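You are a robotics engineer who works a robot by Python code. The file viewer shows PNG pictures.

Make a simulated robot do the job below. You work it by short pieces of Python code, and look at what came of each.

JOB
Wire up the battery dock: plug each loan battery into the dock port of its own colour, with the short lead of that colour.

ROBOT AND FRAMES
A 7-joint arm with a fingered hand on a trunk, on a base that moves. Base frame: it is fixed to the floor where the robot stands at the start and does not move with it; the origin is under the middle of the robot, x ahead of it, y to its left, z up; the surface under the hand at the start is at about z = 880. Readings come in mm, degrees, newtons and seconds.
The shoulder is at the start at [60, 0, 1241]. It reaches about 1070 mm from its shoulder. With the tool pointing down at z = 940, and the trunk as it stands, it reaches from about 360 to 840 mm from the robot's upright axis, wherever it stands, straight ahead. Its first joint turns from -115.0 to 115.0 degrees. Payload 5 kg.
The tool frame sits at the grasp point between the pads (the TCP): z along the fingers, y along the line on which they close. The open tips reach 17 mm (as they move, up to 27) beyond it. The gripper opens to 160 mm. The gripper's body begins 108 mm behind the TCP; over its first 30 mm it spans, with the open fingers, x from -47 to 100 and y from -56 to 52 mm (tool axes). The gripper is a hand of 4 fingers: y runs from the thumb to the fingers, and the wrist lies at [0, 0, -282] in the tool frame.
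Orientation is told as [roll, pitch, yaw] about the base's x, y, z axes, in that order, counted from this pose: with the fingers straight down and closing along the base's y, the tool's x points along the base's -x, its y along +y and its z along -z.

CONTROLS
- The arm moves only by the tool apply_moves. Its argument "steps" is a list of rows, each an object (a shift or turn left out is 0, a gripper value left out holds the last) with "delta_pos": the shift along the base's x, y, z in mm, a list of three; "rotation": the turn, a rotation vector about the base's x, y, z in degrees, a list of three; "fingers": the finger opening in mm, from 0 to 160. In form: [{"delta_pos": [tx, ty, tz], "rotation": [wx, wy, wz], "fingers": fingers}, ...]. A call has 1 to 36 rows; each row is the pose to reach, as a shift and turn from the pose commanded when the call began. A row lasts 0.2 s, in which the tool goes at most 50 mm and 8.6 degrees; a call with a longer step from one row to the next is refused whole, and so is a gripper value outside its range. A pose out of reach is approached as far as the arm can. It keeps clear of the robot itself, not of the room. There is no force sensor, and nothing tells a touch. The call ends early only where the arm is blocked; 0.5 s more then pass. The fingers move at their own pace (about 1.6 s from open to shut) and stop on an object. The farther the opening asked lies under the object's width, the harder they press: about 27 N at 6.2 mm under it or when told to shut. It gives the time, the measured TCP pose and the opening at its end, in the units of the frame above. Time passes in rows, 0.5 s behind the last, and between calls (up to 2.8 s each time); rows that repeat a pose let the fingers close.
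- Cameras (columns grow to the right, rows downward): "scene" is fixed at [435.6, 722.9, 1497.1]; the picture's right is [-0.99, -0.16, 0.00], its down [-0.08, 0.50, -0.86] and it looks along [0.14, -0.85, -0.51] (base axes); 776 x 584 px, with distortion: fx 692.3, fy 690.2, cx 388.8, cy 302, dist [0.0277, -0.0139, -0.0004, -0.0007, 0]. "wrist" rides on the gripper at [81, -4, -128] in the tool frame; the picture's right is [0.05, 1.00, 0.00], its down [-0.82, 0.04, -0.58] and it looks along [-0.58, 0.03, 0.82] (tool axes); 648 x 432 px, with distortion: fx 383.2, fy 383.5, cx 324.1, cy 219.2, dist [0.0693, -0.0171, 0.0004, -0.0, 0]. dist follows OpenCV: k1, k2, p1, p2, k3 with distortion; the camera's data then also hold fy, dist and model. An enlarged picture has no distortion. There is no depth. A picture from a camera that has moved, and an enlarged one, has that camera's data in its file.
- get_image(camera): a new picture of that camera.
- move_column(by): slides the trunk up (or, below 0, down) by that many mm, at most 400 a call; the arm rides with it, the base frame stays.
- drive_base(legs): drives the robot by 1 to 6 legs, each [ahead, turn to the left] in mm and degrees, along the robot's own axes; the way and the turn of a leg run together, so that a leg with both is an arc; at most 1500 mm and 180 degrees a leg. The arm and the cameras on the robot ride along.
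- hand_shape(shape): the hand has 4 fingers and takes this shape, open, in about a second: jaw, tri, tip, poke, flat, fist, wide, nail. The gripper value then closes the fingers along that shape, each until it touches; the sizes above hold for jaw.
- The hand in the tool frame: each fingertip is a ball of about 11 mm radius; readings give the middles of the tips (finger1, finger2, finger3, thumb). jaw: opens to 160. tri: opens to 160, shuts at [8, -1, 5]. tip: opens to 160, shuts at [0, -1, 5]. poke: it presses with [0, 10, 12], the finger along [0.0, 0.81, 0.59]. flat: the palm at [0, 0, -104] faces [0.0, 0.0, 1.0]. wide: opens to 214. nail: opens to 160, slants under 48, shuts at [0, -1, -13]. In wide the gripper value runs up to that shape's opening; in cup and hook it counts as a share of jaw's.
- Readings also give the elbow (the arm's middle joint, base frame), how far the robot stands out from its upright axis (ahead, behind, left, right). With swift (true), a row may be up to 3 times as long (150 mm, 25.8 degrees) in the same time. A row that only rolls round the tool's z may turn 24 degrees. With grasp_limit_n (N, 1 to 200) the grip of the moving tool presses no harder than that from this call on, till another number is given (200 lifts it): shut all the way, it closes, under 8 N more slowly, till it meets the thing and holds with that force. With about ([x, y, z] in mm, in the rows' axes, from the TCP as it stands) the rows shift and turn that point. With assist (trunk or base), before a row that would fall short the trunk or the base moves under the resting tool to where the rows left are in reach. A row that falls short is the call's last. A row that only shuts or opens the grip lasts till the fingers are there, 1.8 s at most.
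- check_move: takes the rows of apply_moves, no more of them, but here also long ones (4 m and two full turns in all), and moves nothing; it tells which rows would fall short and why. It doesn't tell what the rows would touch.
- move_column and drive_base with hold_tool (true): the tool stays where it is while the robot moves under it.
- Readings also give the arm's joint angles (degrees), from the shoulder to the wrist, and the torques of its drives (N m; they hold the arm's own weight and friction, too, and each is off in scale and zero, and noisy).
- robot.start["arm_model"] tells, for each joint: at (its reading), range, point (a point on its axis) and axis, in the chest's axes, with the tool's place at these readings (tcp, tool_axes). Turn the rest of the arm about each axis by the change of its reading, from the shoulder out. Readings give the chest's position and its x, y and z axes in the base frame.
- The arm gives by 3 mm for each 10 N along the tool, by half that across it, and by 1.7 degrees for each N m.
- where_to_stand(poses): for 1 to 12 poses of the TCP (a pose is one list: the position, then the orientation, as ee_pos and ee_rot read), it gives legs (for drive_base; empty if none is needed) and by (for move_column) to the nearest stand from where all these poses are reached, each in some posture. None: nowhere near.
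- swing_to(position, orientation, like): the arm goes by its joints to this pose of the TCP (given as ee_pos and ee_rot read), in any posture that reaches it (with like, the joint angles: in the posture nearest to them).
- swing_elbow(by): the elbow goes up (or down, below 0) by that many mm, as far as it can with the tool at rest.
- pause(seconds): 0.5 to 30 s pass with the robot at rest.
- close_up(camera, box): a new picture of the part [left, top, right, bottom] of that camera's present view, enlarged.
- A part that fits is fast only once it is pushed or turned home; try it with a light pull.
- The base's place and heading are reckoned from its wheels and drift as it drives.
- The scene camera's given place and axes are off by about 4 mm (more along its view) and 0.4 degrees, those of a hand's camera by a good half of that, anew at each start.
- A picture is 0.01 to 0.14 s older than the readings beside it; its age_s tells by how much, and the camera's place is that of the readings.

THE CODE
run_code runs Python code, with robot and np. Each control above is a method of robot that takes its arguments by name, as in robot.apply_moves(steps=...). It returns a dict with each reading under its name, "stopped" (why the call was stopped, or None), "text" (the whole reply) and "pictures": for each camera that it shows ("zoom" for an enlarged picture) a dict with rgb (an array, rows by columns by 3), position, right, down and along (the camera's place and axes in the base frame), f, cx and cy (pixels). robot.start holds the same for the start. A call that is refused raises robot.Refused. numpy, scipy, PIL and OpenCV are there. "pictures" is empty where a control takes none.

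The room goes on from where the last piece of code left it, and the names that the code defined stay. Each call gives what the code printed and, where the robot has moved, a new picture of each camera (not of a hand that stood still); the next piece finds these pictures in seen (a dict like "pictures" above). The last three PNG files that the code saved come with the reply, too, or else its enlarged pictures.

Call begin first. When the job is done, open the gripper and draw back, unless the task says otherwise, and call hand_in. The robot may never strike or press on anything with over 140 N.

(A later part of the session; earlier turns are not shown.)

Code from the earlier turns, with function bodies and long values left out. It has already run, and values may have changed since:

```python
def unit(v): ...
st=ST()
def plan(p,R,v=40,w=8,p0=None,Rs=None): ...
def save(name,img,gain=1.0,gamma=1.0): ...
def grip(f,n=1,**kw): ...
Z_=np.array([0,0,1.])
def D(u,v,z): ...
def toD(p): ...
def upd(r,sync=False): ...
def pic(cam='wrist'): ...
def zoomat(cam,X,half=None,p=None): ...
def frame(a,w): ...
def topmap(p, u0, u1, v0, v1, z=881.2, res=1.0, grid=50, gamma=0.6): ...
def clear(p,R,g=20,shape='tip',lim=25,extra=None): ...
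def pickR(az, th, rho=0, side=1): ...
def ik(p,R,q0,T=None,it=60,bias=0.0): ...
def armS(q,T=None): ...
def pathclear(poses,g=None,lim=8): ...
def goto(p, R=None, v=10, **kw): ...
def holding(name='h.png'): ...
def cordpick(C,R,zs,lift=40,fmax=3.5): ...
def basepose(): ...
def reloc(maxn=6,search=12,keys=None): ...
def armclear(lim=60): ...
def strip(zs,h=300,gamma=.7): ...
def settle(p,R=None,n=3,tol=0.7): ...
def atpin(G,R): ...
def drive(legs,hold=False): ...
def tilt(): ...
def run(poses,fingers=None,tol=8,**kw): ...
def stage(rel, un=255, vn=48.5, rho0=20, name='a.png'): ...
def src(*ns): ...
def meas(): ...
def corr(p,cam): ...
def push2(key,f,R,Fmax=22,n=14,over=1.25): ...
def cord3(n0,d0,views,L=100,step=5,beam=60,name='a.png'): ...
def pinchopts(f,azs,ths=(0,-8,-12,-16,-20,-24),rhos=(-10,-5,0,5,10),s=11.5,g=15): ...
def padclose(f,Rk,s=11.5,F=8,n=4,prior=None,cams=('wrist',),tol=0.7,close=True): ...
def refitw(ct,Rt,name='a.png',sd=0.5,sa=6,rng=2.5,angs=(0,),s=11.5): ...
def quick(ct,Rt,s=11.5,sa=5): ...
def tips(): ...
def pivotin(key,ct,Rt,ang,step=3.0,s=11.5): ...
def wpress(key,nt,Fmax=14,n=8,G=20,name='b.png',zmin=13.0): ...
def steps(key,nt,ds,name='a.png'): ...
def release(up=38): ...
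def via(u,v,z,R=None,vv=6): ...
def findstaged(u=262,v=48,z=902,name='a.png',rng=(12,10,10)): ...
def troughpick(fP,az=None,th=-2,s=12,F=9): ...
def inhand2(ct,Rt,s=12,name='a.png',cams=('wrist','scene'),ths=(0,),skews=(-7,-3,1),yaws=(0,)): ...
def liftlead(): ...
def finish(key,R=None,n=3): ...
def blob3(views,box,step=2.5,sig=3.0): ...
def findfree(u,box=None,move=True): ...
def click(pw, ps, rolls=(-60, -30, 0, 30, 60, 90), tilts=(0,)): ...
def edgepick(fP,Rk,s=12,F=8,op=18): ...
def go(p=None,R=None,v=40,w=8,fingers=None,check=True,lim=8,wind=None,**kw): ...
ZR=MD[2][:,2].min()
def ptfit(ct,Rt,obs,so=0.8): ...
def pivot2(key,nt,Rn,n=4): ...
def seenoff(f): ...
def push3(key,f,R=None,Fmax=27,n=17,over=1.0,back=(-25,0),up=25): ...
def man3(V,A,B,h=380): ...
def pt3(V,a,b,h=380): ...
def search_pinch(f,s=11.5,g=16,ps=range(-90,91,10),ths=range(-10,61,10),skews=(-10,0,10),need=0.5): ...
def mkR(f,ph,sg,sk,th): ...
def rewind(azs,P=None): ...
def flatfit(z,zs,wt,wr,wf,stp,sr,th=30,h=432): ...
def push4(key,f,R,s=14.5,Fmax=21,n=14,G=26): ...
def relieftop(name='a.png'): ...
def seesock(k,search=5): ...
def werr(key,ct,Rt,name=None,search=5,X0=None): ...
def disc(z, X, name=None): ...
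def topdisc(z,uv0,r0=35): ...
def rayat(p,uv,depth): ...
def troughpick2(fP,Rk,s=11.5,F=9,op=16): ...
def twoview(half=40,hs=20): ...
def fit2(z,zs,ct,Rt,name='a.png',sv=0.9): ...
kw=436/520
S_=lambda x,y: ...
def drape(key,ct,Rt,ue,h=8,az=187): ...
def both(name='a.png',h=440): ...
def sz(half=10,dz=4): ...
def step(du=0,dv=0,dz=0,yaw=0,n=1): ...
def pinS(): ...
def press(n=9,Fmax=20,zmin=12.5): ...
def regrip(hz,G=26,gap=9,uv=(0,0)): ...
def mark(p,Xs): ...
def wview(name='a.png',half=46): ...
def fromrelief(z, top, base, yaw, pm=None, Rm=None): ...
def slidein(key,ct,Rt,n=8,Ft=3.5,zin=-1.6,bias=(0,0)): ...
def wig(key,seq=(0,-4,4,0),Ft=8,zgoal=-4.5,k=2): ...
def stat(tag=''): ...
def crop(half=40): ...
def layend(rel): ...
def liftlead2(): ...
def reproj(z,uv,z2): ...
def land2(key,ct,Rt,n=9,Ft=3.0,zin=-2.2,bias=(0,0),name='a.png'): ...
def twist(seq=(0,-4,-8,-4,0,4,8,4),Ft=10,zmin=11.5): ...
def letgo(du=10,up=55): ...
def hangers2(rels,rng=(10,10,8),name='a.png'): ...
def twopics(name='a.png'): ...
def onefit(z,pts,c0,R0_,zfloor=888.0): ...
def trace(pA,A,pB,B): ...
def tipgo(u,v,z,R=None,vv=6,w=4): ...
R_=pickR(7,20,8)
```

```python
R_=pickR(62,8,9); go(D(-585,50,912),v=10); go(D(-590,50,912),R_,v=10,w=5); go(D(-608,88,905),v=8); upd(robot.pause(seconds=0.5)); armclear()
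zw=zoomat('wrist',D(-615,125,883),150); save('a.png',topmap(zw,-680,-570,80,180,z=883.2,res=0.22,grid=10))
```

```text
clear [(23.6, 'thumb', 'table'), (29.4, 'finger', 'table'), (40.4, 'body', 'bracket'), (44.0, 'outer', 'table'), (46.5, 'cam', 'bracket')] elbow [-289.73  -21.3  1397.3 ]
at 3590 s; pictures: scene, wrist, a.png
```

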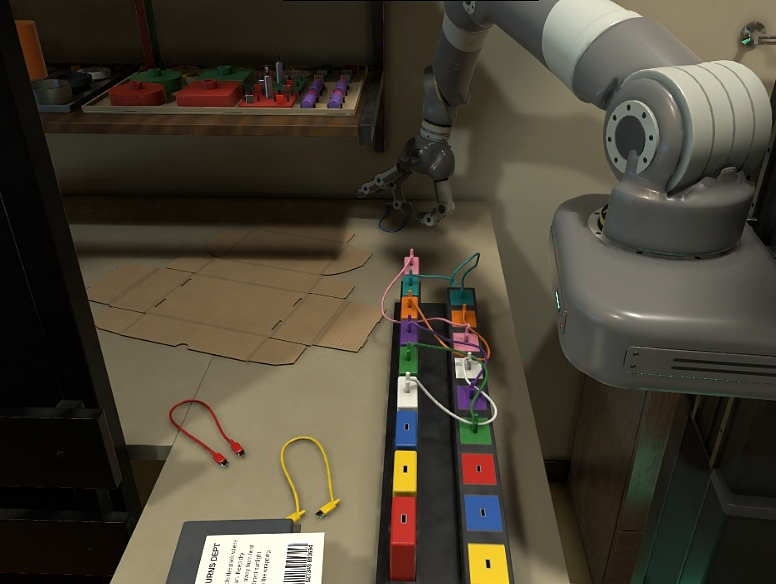

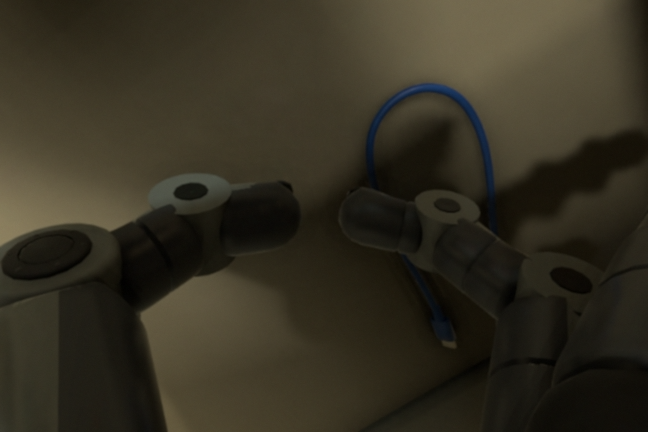

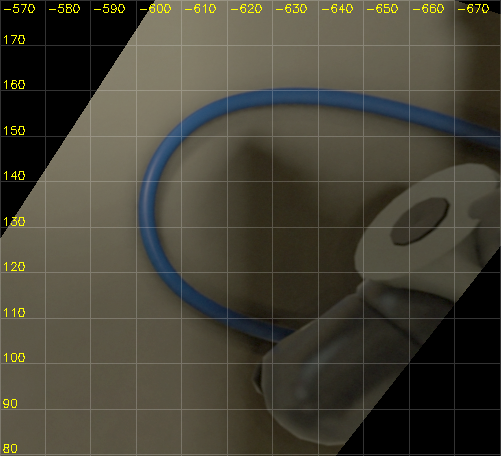

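```python
s=cordpick(D(-613,113.8,881.2),R_,881.2,lift=12,fmax=5); go(D(-590,80,903),v=6,check=False); holding(); armclear()
```

```text
touch True [0.26 1.49 1.36]
0.1 [[30.3, 125.0, -15.3], [0.1, 7.4, -8.4], [-29.9, 124.8, -15.4], [-0.6, -11.0, -12.8]]
cord above tips 0.95
cord above tips 1.0
clear [(23.6, 'thumb', 'table'), (27.1, 'outer', 'table'), (27.3, 'finger', 'table'), (47.1, 'body', 'bracket'), (52.4, 'cam', 'bracket')] elbow [-284.13  -25.84 1411.2 ]
at 3598 s; pictures: scene, wrist, h.png
```

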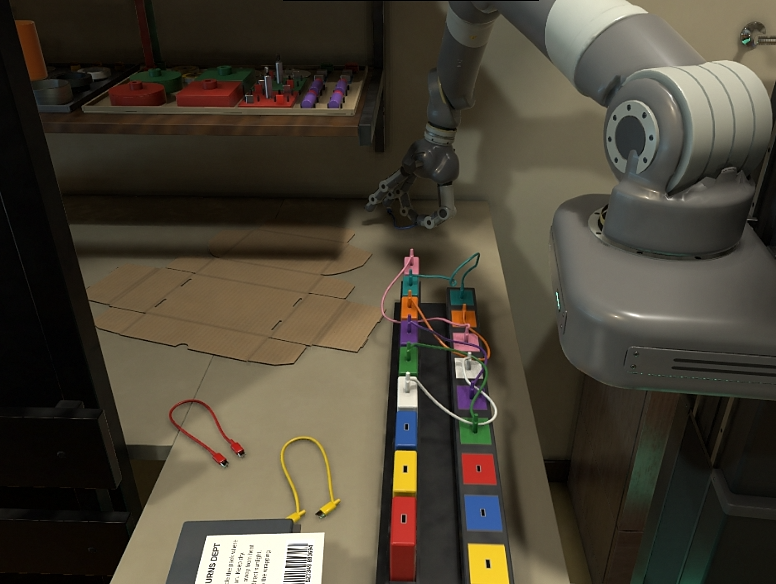

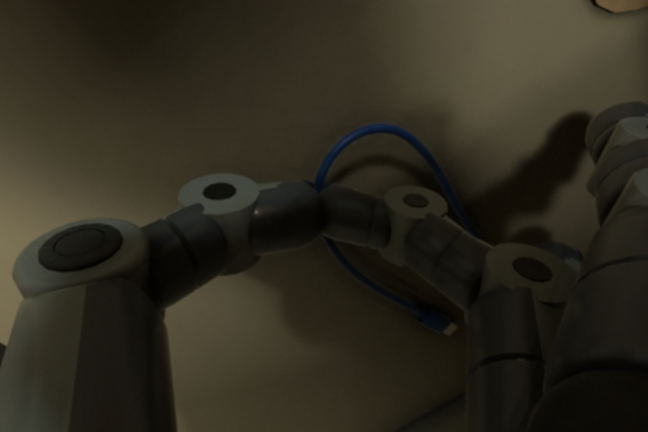

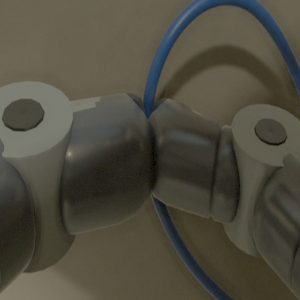

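```python
go(D(-540,35,900),pickR(62,4,9),v=8,check=False); go(D(-470,5,896),pickR(58,0,9),v=8,check=False); go(D(-455,0,888),v=5,check=False); grip(16,2); run(plan(st.p+Z_*45,st.R,v=10)); go(D(-470,10,960),pickR(20,0,9),v=12,w=6); upd(robot.pause(seconds=0.5))
zw=pic('wrist'); zs_=zoomat('scene',D(-520,40,883),60); save('a.png',np.hstack([topmap(zw,-640,-400,-60,120,z=883.2,res=0.4,grid=20),topmap(zs_,-640,-400,-60,120,z=883.2,res=0.4,grid=20)]))
```

```text
at 3609 s; pictures: scene, wrist, a.png
```

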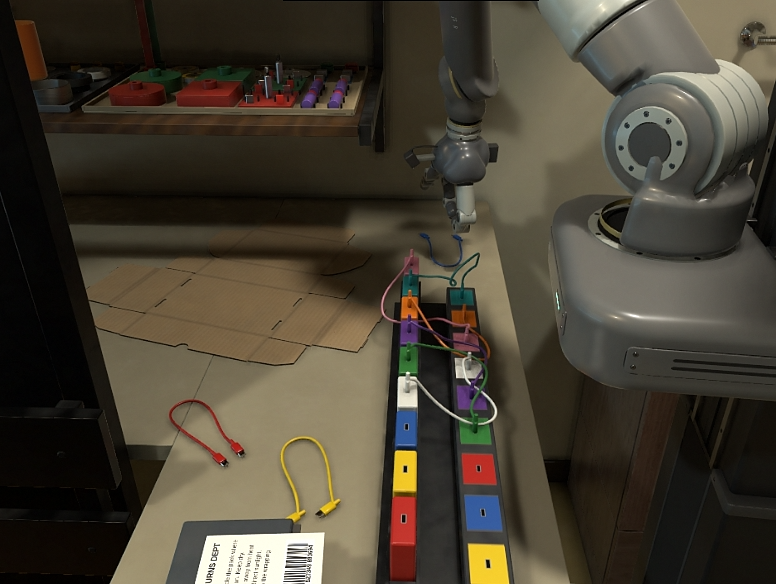

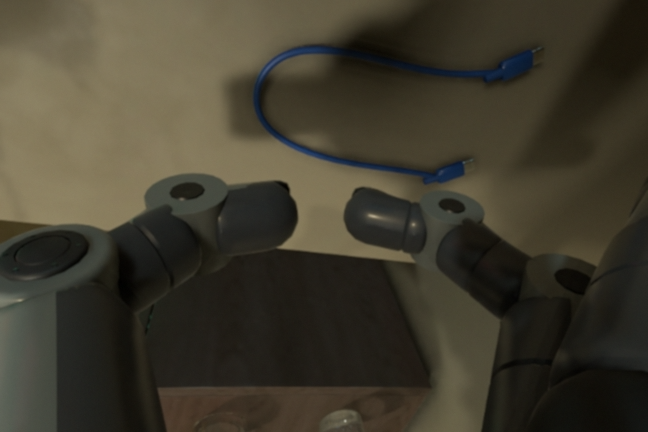

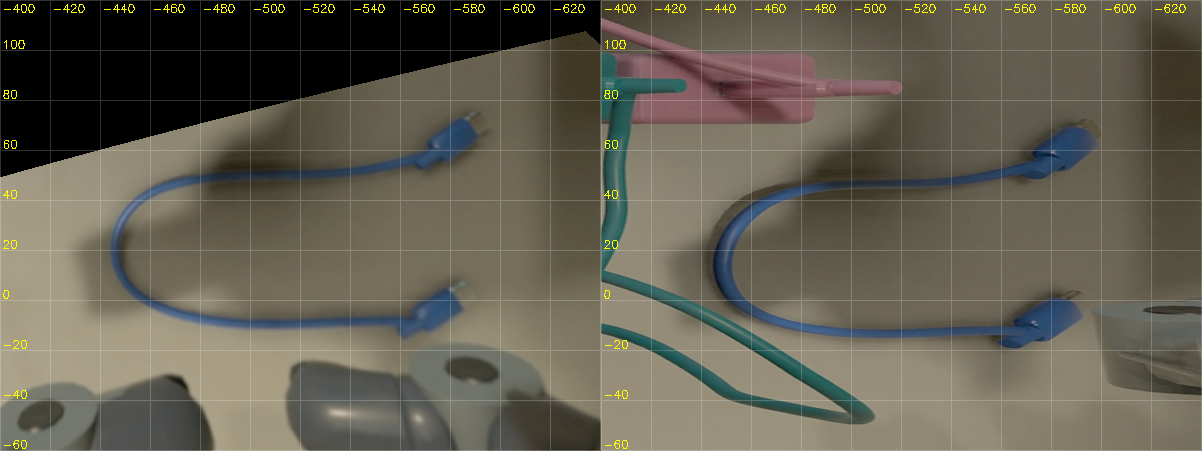

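```python
R_=pickR(7,0,9); grip(14,1); go(D(-447,15,920),R_,v=10,w=5); upd(robot.pause(seconds=0.5))
zw=zoomat('wrist',D(-450,22,883),120); save('a.png',topmap(zw,-500,-410,-20,60,z=883.2,res=0.2,grid=10)); armclear()
```

```text
clear [(39.6, 'thumb', 'table'), (42.6, 'cam', 'bracket'), (45.4, 'finger', 'table'), (49.1, 'fore', 'bracket')] elbow [-168.41   57.53 1516.8 ]
at 3612 s; pictures: scene, wrist, a.png
```

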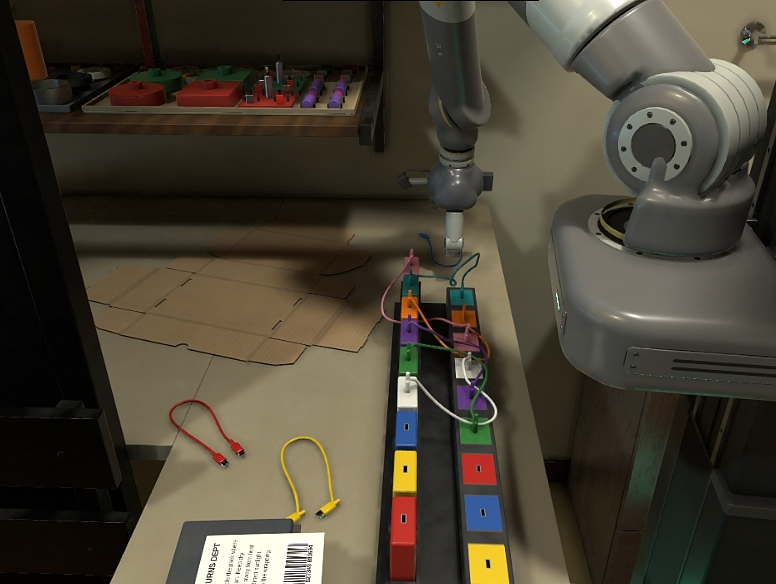

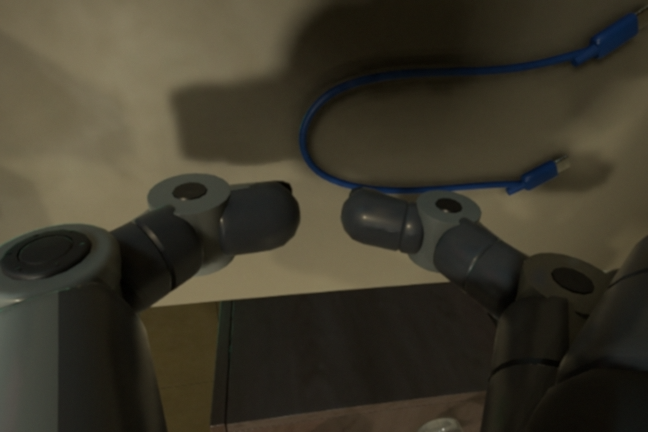

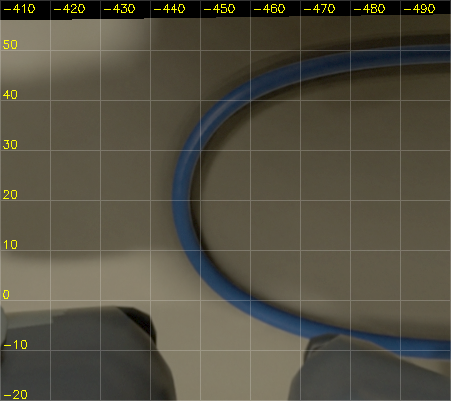

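```python
s=cordpick(D(-446.2,21,881.2),R_,881.2,lift=25,fmax=5)
if s>0.8:
    for P_ in ((-475,10,950),(-520,0,1000),(-550,-5,1040),(-550,-30,1100)): go(D(*P_),v=10)
    upd(robot.pause(seconds=1)); holding(); armclear()
```

```text
touch True [-0.66  0.57  1.14]
0.0 [[29.7, 122.7, -12.9], [-0.3, 7.0, -9.8], [-30.0, 121.9, -11.8], [0.3, -10.9, -14.4]]
cord above tips 1.0
cord above tips 1.0
clear [] elbow [-154.    16.9 1559.3]
at 3629 s; pictures: scene, wrist, h.png
```

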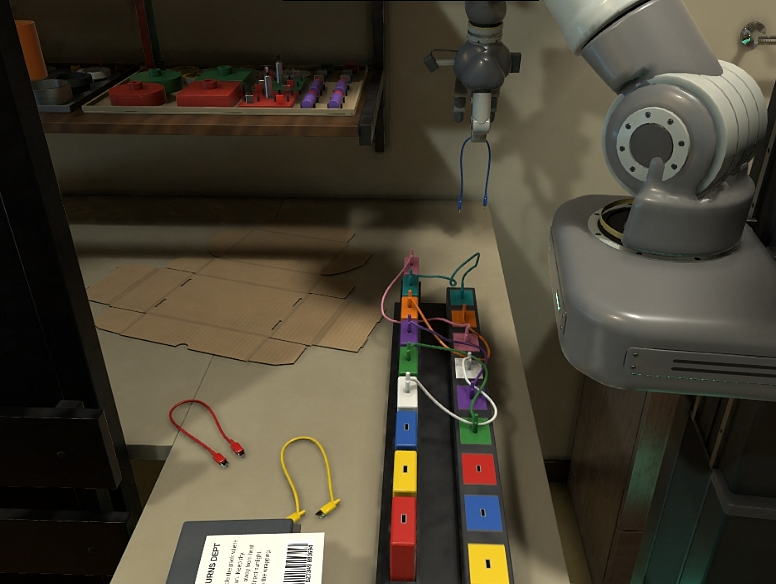

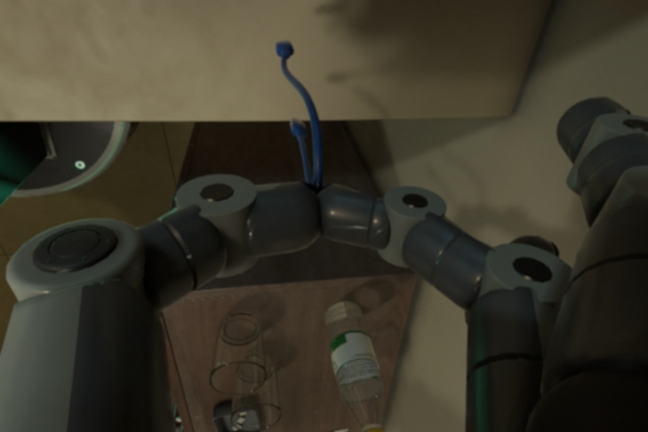

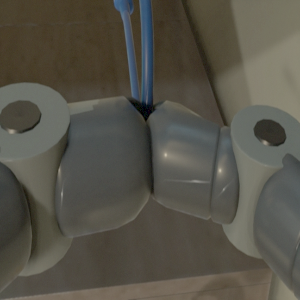

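```python
go(D(-470,-25,1170),pickR(40,0,9),v=14,w=5); go(D(-385,-25,1205),pickR(85,0,10),v=14,w=5); print(st.last['joint angles']); armclear()
r=drive([[-372,0]],hold=True); print(basepose(),st.last['joint angles'],st.last['chest position']); holding()
```

```text
[40.0, 10.0, -34.5, 115.8, 1.8, 62.7, -94.4]
clear [(57.4, 'outer', 'bracket')] elbow [ -29.72 -117.43 1670.4 ]
drive None base (u,v),heading (array([  90.62, -617.13]), np.float64(-5.436690638351744)) tool [-389.04  -37.88 1206.5 ] err [-12.29  -5.6    1.5 ]
(array([  90.62, -617.13]), np.float64(-5.436690638351744)) [25.1, 41.6, -25.1, 68.4, 2.5, 78.4, -67.3] [-169.9, -1.0, 1293.3]
cord above tips 1.0
at 3646 s; pictures: scene, wrist, h.png
```

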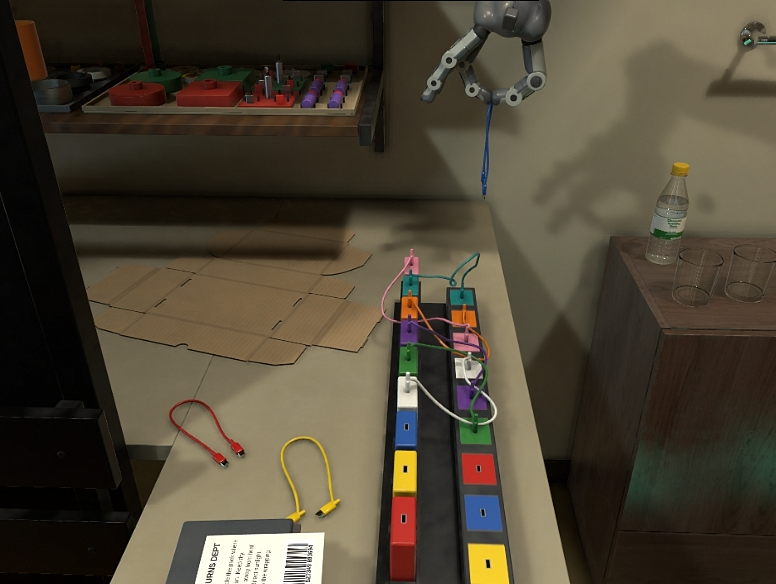

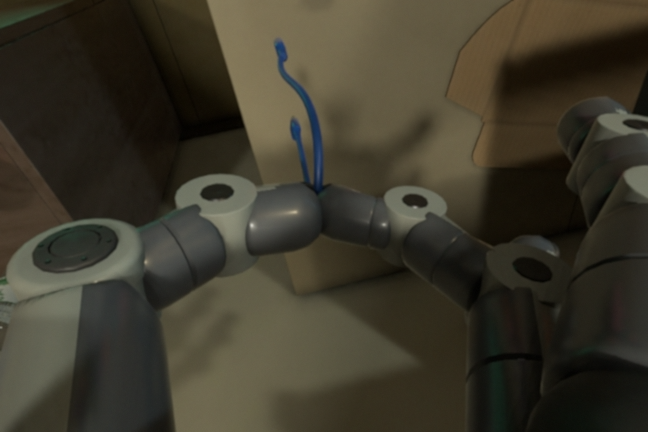

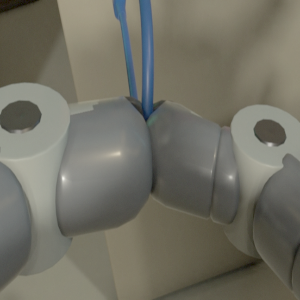

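```python
st.p,st.R=meas(); st.R=st.R.copy()
go(D(-360,-30,1240),pickR(95,0,10),v=14,w=5); go(D(-100,0,1240),pickR(110,0,12),v=18,w=5); go(D(170,30,1215),pickR(115,0,15),v=18,w=5); upd(robot.pause(seconds=1.5)); reloc(search=16); reloc(); print(basepose()); armclear()
```

```text
reloc ['Pred', 'Bblue', 'Byellow'] [ 2.84  0.69 -0.21  0.01 -0.02 -0.04] res 0.3 ok True
reloc ['Pred', 'Bblue', 'Byellow'] [ 0.    0.   -0.14  0.   -0.01  0.01] res 0.2 ok True
(array([  91.27, -614.07]), np.float64(-5.466073483948001))
clear [] elbow [ 123.03 -400.99 1648.3 ]
at 3659 s; pictures: scene, wrist, 8088_zoom.png, 8089_zoom.png, 8090_zoom.png
```

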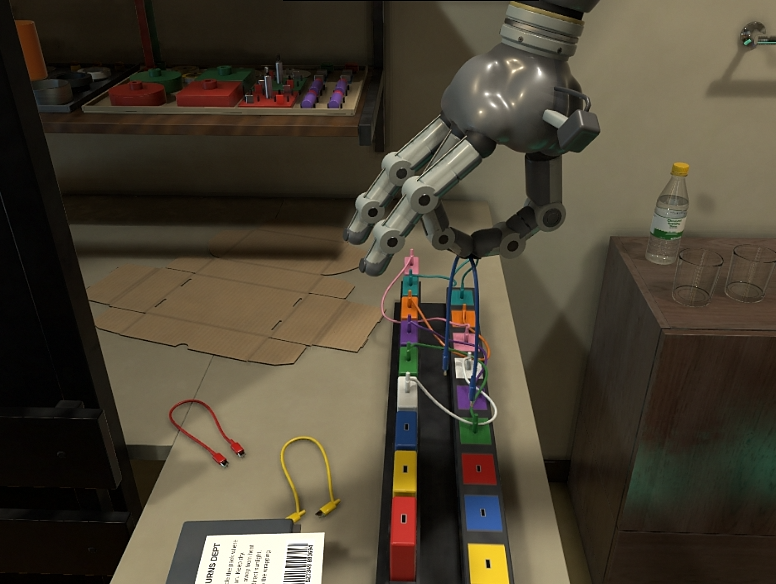

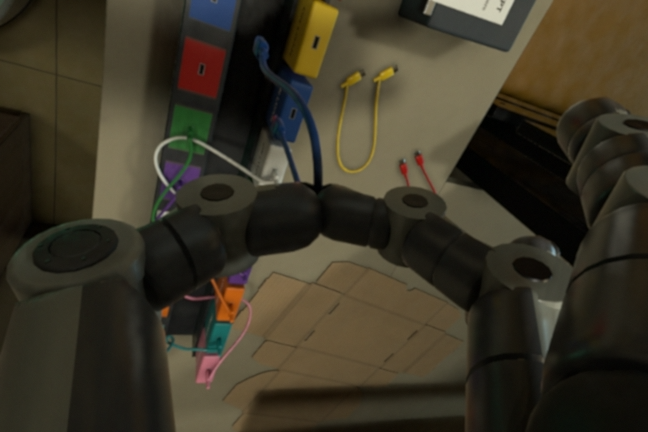

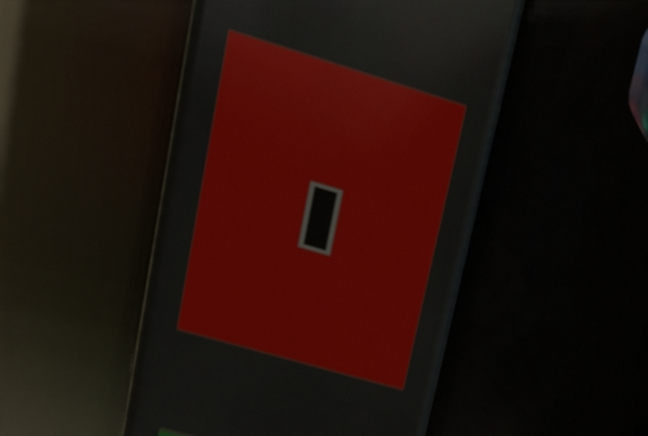

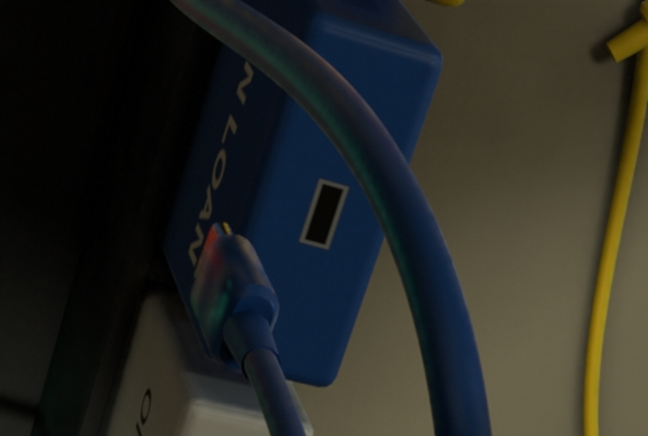

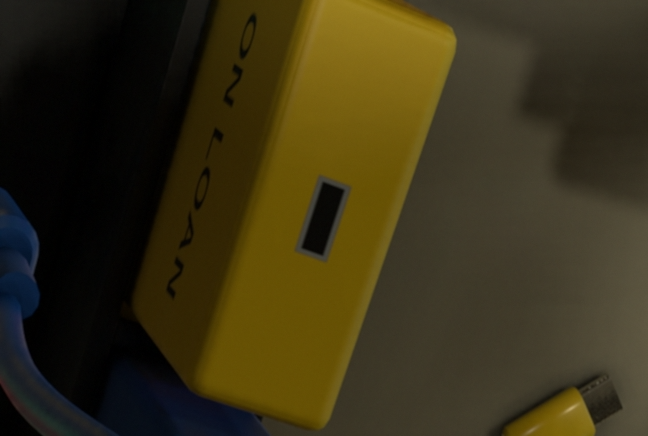

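```python
go(D(230,48,1185),pickR(97,0,20),v=12,w=4); upd(robot.pause(seconds=1)); go(D(230,48,1110),v=12); upd(robot.pause(seconds=2)); reloc()
hs=hangers2([(30,-3,-145),(-24,2,-143)],rng=(16,14,14))
```

```text
reloc ['Pblue', 'Pyellow', 'Byellow', 'Bred'] [ 0.82 -0.22  0.41 -0.04 -0.05 -0.07] res 1.7 ok True
hanger rel [  27.86   -5.46 -139.56] w [1.   0.1  0.01] score 0.78
hanger rel [ -22.77    3.88 -136.12] w [ 1.    0.06 -0.01] score 0.73
at 3667 s; pictures: scene, wrist, a.png
```

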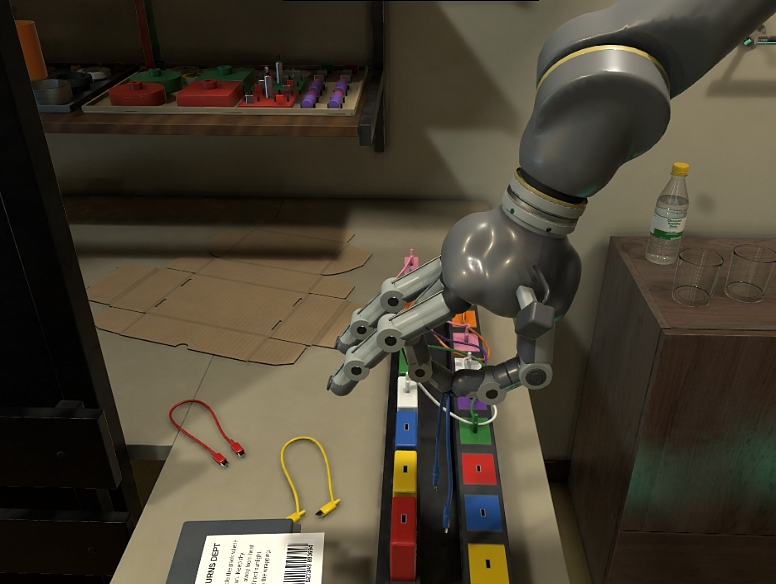

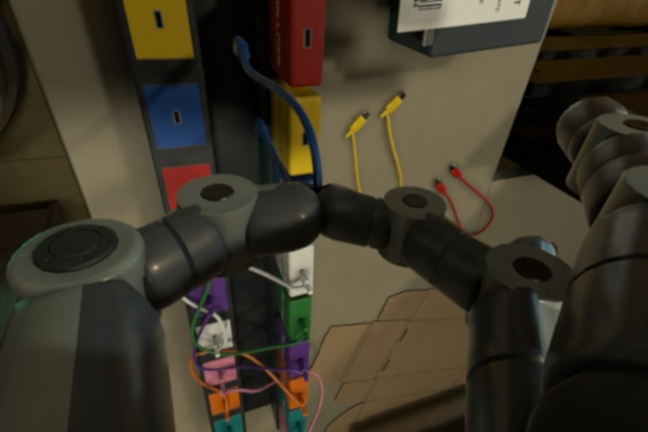

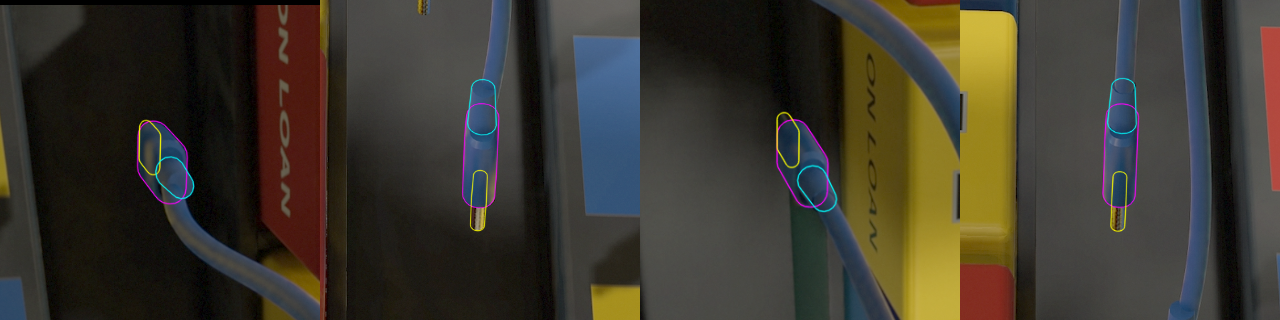

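```python
R_=pickR(97,0,20)
def lanes(u0=135,zt=1034.0,v0=40):
    go(D(u0,v0,1100),R_,v=10); upd(robot.pause(seconds=1.5)); goto(D(u0,v0,zt+8),R_,v=8); upd(robot.pause(seconds=1)); settle(D(u0,v0,zt+2),n=2); off=st.p-meas()[0]
    pts=[(0,0,-2),(1,7,-6),(5,13,-13),(18,14,-20),(65,10,-21),(90,8,-17),(108,8,-6),(122,8,8)]
    P=[];p0=st.p
    for q in pts: p1=D(u0+q[0],v0+q[1],zt+q[2])+off; P+=plan(p1,R_,v=4,p0=p0,Rs=R_); p0=p1
    wc=pathclear(P,2,8); assert not wc,wc
    ims=[]; n=len(P); i0=0
    for i1 in (11,22,32,n): run(P[i0:i1]); i0=i1; ims.append(zoomat('scene',D(toD(st.p)[0],47,905),55))
    go(D(u0+120,v0+8,1105),v=10); upd(robot.pause(seconds=2)); save('b.png',strip(ims,330),gamma=.55)
lanes(); hs=hangers2([(28,-5,-140),(-23,4,-136)],rng=(12,10,10))
```

```text
hanger rel [  28.85   -7.05 -138.91] w [0.99 0.13 0.01] score 0.68
hanger rel [ -22.96    2.32 -136.95] w [ 0.35  0.94 -0.01] score 0.74
at 3697 s; pictures: scene, wrist, b.png, a.png
```

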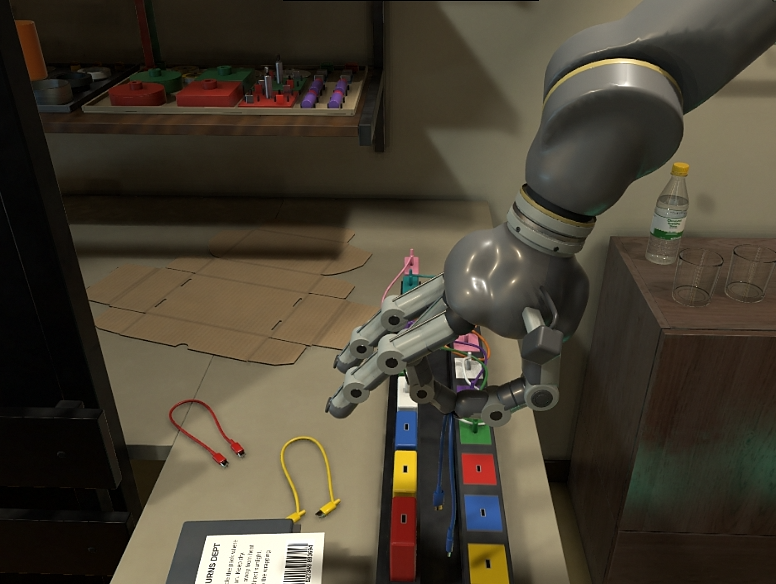

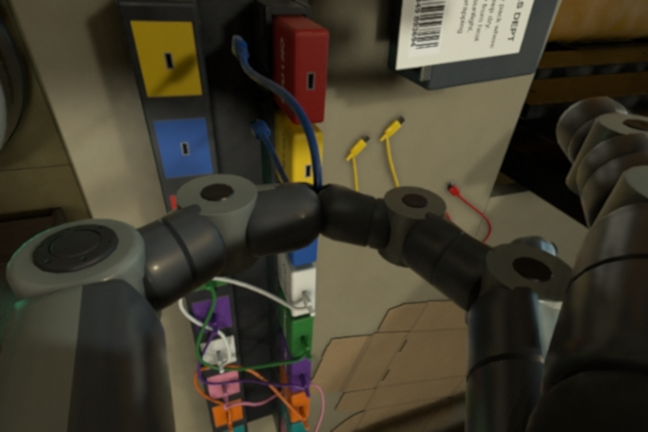

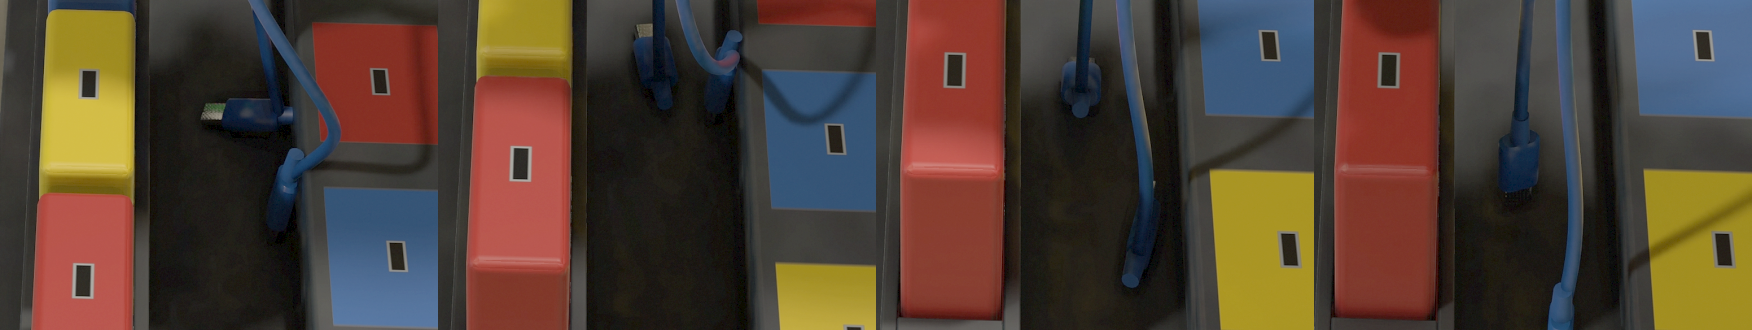

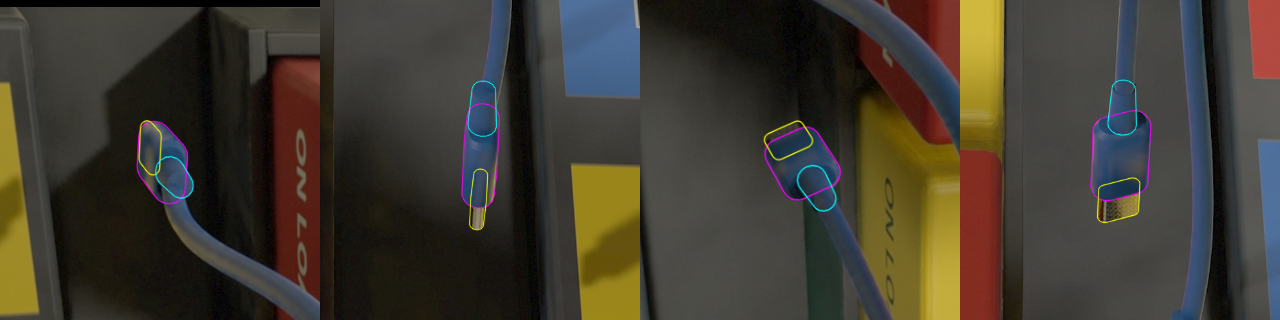

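```python
rel=toD(hs[1]['c'])-toD(meas()[0]); stage(rel,un=240,vn=49,name='b.png'); reloc(); fP=findstaged(u=243,v=46)
```

```text
reloc ['Pred', 'Pyellow', 'Byellow', 'Bred'] [-0.4   1.08  0.54 -0.03  0.02  0.04] res 0.7 ok True
plug c [233.96  46.03 909.79] a [-0.02  0.   -1.  ] w [ 0.53 -0.84 -0.01] score 0.39 offs [-0.01  0.23 -0.12]
at 3709 s; pictures: scene, wrist, b.png, a.png
```

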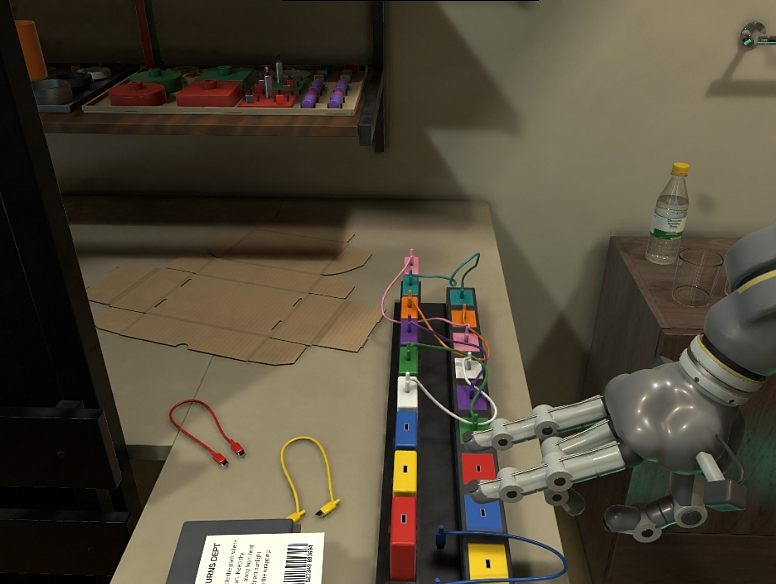

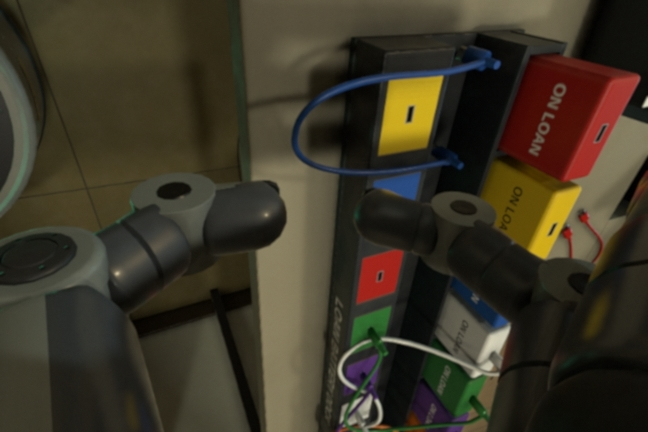

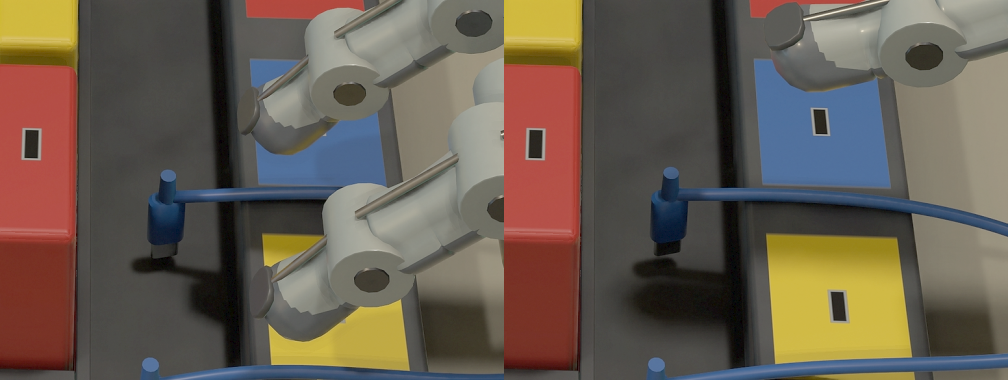

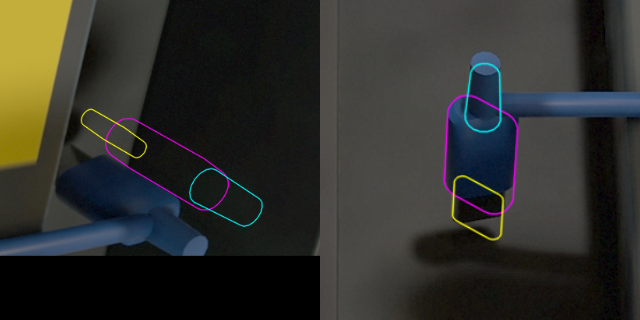

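```python
fP=findstaged(u=224,v=47,z=903)
G=fP['c']-12*fP['R'][:,2]; out=[]
for az in (187,190,193,196,199):
    for th in (0,-4,-8,-12,-16):
        for rho in (-6,-3,0,3,6):
            Rk=pickR(az,th,rho); c=sorted(clear(atpin(G,Rk),Rk,15,'tip',15)+clear(atpin(G,Rk),Rk,3,'tip',15)); out.append((c[0][0],az,th,rho,c[0][1:]))
for o in sorted(out,reverse=True)[:10]: print(o)
```

```text
plug c [225.37  45.39 902.46] a [-0.01  0.   -1.  ] w [ 0.26  0.97 -0.  ] score 0.54 offs [-0.03  0.09  0.04]
(5.6, 190, -12, 6, ('thumb', 'dock'))
(5.3, 190, -12, 3, ('finger', 'dock'))
(5.3, 187, -12, -3, ('outer', 'bats'))
(5.2, 187, -12, 0, ('thumb', 'dock'))
(5.1, 193, -8, 6, ('finger', 'dock'))
(5.1, 187, -12, -6, ('finger', 'dock'))
(4.8, 187, -12, 3, ('thumb', 'dock'))
(4.7, 190, -12, 0, ('finger', 'dock'))
(4.7, 190, -16, 6, ('thumb', 'dock'))
(4.6, 190, -16, 3, ('finger', 'dock'))
at 3709 s; pictures: a.png
```

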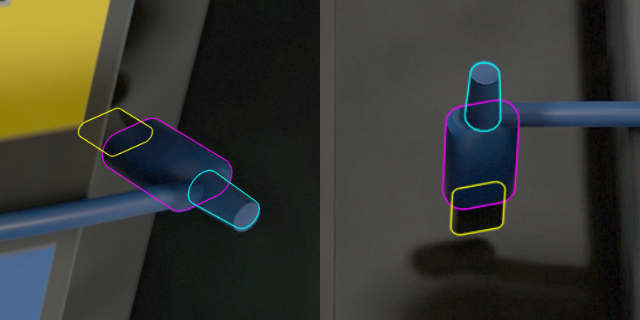

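```python
for Rk in (pickR(190,-12,0),pickR(190,-12,3),pickR(192,-10,2),pickR(193,-8,3)):
    print([[(c[0],c[1][0]) for c in clear(atpin(G+Z_*h,Rk),Rk,g,'tip',20)[:1]] for g in (15,3) for h in (0,10,20,35,50,70)])
```

```text
[[(4.7, 'f')], [(7.9, 't')], [(8.6, 't')], [(12.4, 't')], [(12.4, 't')], [(12.8, 't')], [(5.0, 'f')], [(8.2, 't')], [(8.9, 't')], [(12.7, 't')], [(12.7, 't')], [(13.1, 't')]]
[[(5.3, 'f')], [(7.9, 't')], [(8.4, 't')], [(12.4, 't')], [(12.4, 't')], [(12.6, 't')], [(5.5, 'f')], [(8.1, 't')], [(8.8, 't')], [(12.7, 't')], [(12.7, 't')], [(13.0, 't')]]
[[(4.5, 'f')], [(7.2, 't')], [(7.8, 't')], [(11.7, 't')], [(11.7, 't')], [(12.0, 't')], [(4.9, 'f')], [(7.7, 't')], [(8.4, 't')], [(12.2, 't')], [(12.2, 't')], [(12.5, 't')]]
[[(4.5, 'f')], [(6.9, 't')], [(7.4, 't')], [(11.4, 't')], [(11.4, 't')], [(11.6, 't')], [(5.0, 'f')], [(7.5, 't')], [(8.1, 't')], [(12.0, 't')], [(12.0, 't')], [(12.2, 't')]]
at 3709 s; pictures: none, as the robot has not moved
```

```python
ct,Rt=troughpick2(fP,pickR(190,-11,1),s=11.8,F=10,op=15); ct0,Rt0=ct.copy(),Rt.copy(); print(ct,Rt)
```

```text
[(5.1, 'finger', 'dock'), (6.5, 'thumb', 'dock'), (7.3, 'outer', 'bats'), (7.9, 'thumb', 'rack')]
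refit c [225.35  45.32 902.52] as seen now [224.15  45.59 902.85] a [-0. -0. -1.] w [ 0.28  0.96 -0.  ] score 0.55
refit c [225.43  45.3  902.56] as seen now [224.9   45.43 902.8 ] a [-0. -0. -1.] w [ 0.27  0.96 -0.  ] score 0.55
  pinch error (tool) [ 2.45 -1.43  8.91]
refit c [225.43  45.26 902.51] as seen now [225.35  44.52 902.05] a [-0. -0. -1.] w [ 0.26  0.97 -0.  ] score 0.56
  pinch error (tool) [ 0.25  1.61 -0.79]
refit c [225.46  45.32 902.6 ] as seen now [225.2   45.77 903.12] a [-0. -0. -1.] w [ 0.26  0.97 -0.  ] score 0.56
  pinch error (tool) [-0.38  1.4   0.72]
gap 0.4 [[30.2, 114.2, -4.2], [-0.2, 10.4, 7.0], [-30.2, 114.9, -7.4], [0.1, -14.1, 4.5]]
[ 1.93 -1.33 17.29] [[-0.96 -0.21  0.2 ]
 [ 0.21 -0.98 -0.02]
 [ 0.2   0.02  0.98]]
at 3727 s; pictures: scene, wrist, b.png
```

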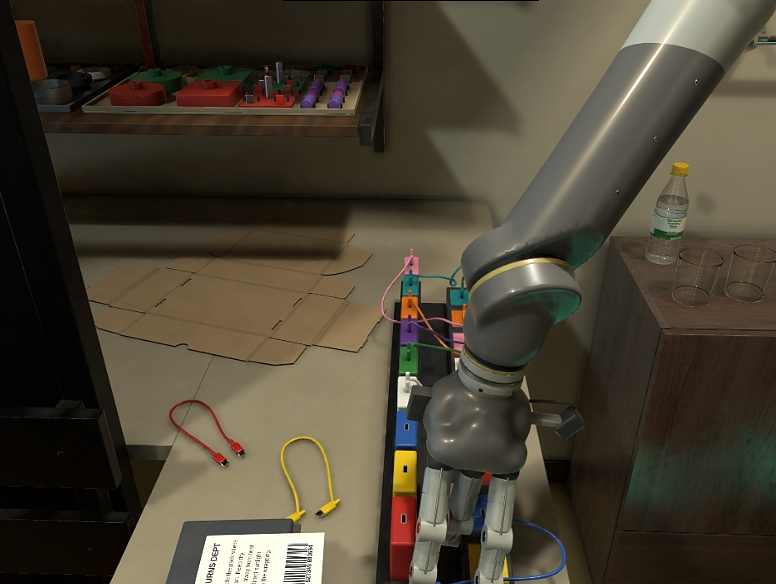

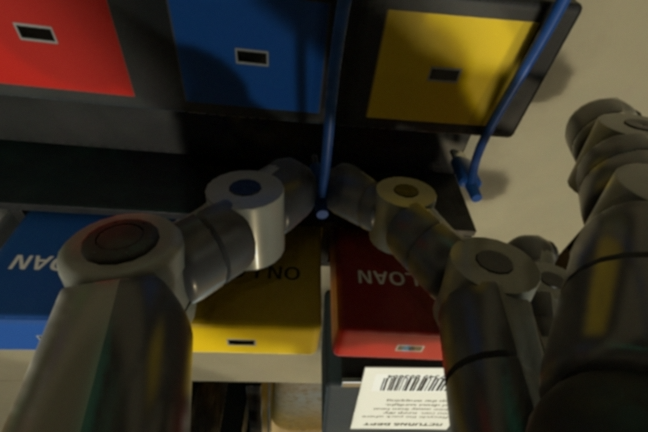

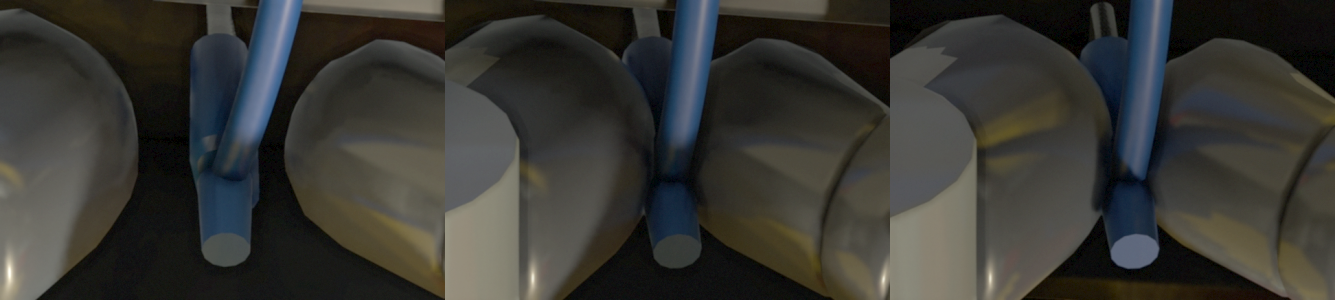

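```python
run(plan(st.p+Z_*60,st.R,v=10)); go(D(222,0,1040),v=10,check=False); go(D(215,-20,1060),pickR(135,0,0),v=10,w=5); upd(robot.pause(seconds=1)); print(st.last['finger_gap'],st.last['fingertips']); z,zs=twopics()
```

```text
0.4 [[30.0, 96.8, 3.8], [-0.2, 10.4, 7.0], [-30.6, 93.6, 4.3], [0.1, -14.1, 4.5]]
at 3735 s; pictures: scene, wrist, a.png
```

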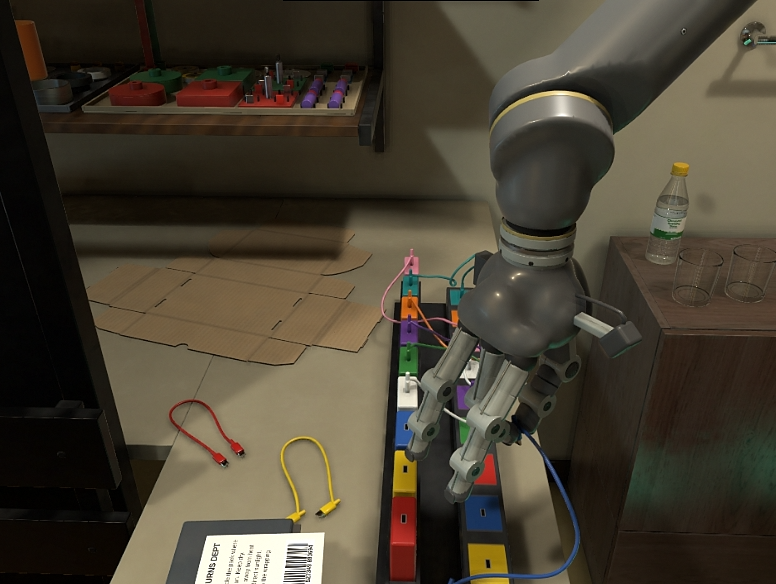

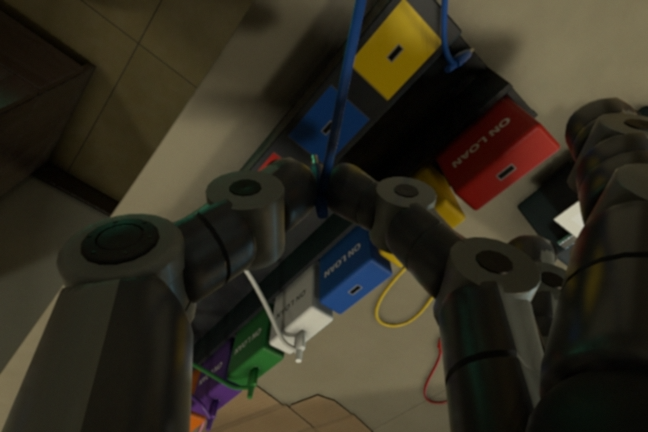

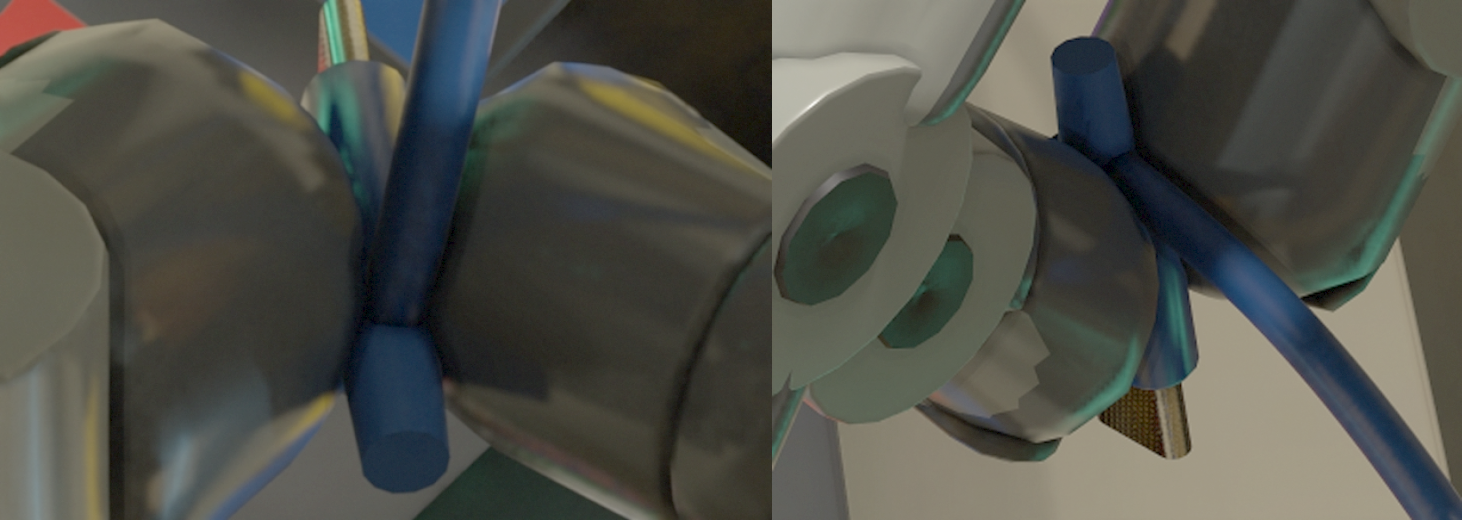

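```python
obs=[(z,np.array([0,0,ZR]),np.array([405,461])*kw),(z,np.array([3.9,0,7.1]),np.array([338,-6])*kw),(zs,np.array([0,0,ZR]),S_(1083,56)),(zs,np.array([0,0,7.1]),S_(1144,432))]
c1,R1=ptfit(ct0,frame(Rt0[:,2],np.array([1.,0,0])),obs); print('pads',R1.T@(np.array([0,-1.5,5])-c1)); c2,R2=fit2(z,zs,c1,R1,sv=0.6)
```

```text
in hand [ 1.69 -3.12 17.66] theta 10.9 skew -7.1 w [ 0.98  0.01 -0.19] res [-0.11 -0.1   0.15  0.1  -0.12  0.04  0.14 -0.08] [ 0.47  0.68 -0.77]
pads [  0.72   0.03 -12.85]
in hand [ 0.71 -3.07 19.3 ] theta 10.2 skew -7.4 w [ 0.98  0.03 -0.17] score 0.71 [-0.39  0.09 -0.17] pads [  1.82  -0.33 -14.29]
at 3735 s; pictures: a.png
```

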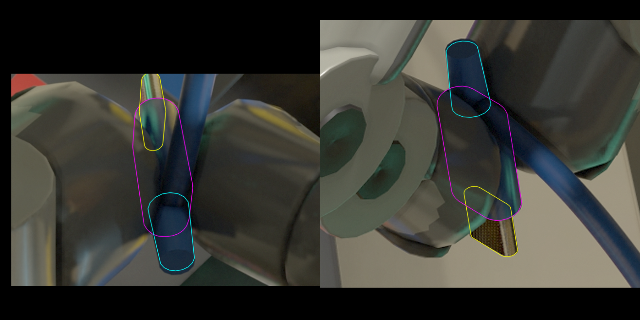

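```python
ct=(c1+c2)/2; Rt=frame(unit(R1[:,2]+R2[:,2]),np.array([1,0.02,0]))
go(D(250,10,1120),v=10); go(D(262,30,1200),v=10); go(D(200,-40,1200),pickR(115,-8,5),v=10,w=4); upd(robot.pause(seconds=2.5)); print(st.last['finger_gap']); z,zs=twopics()
```

```text
0.4
at 3746 s; pictures: scene, wrist, a.png
```

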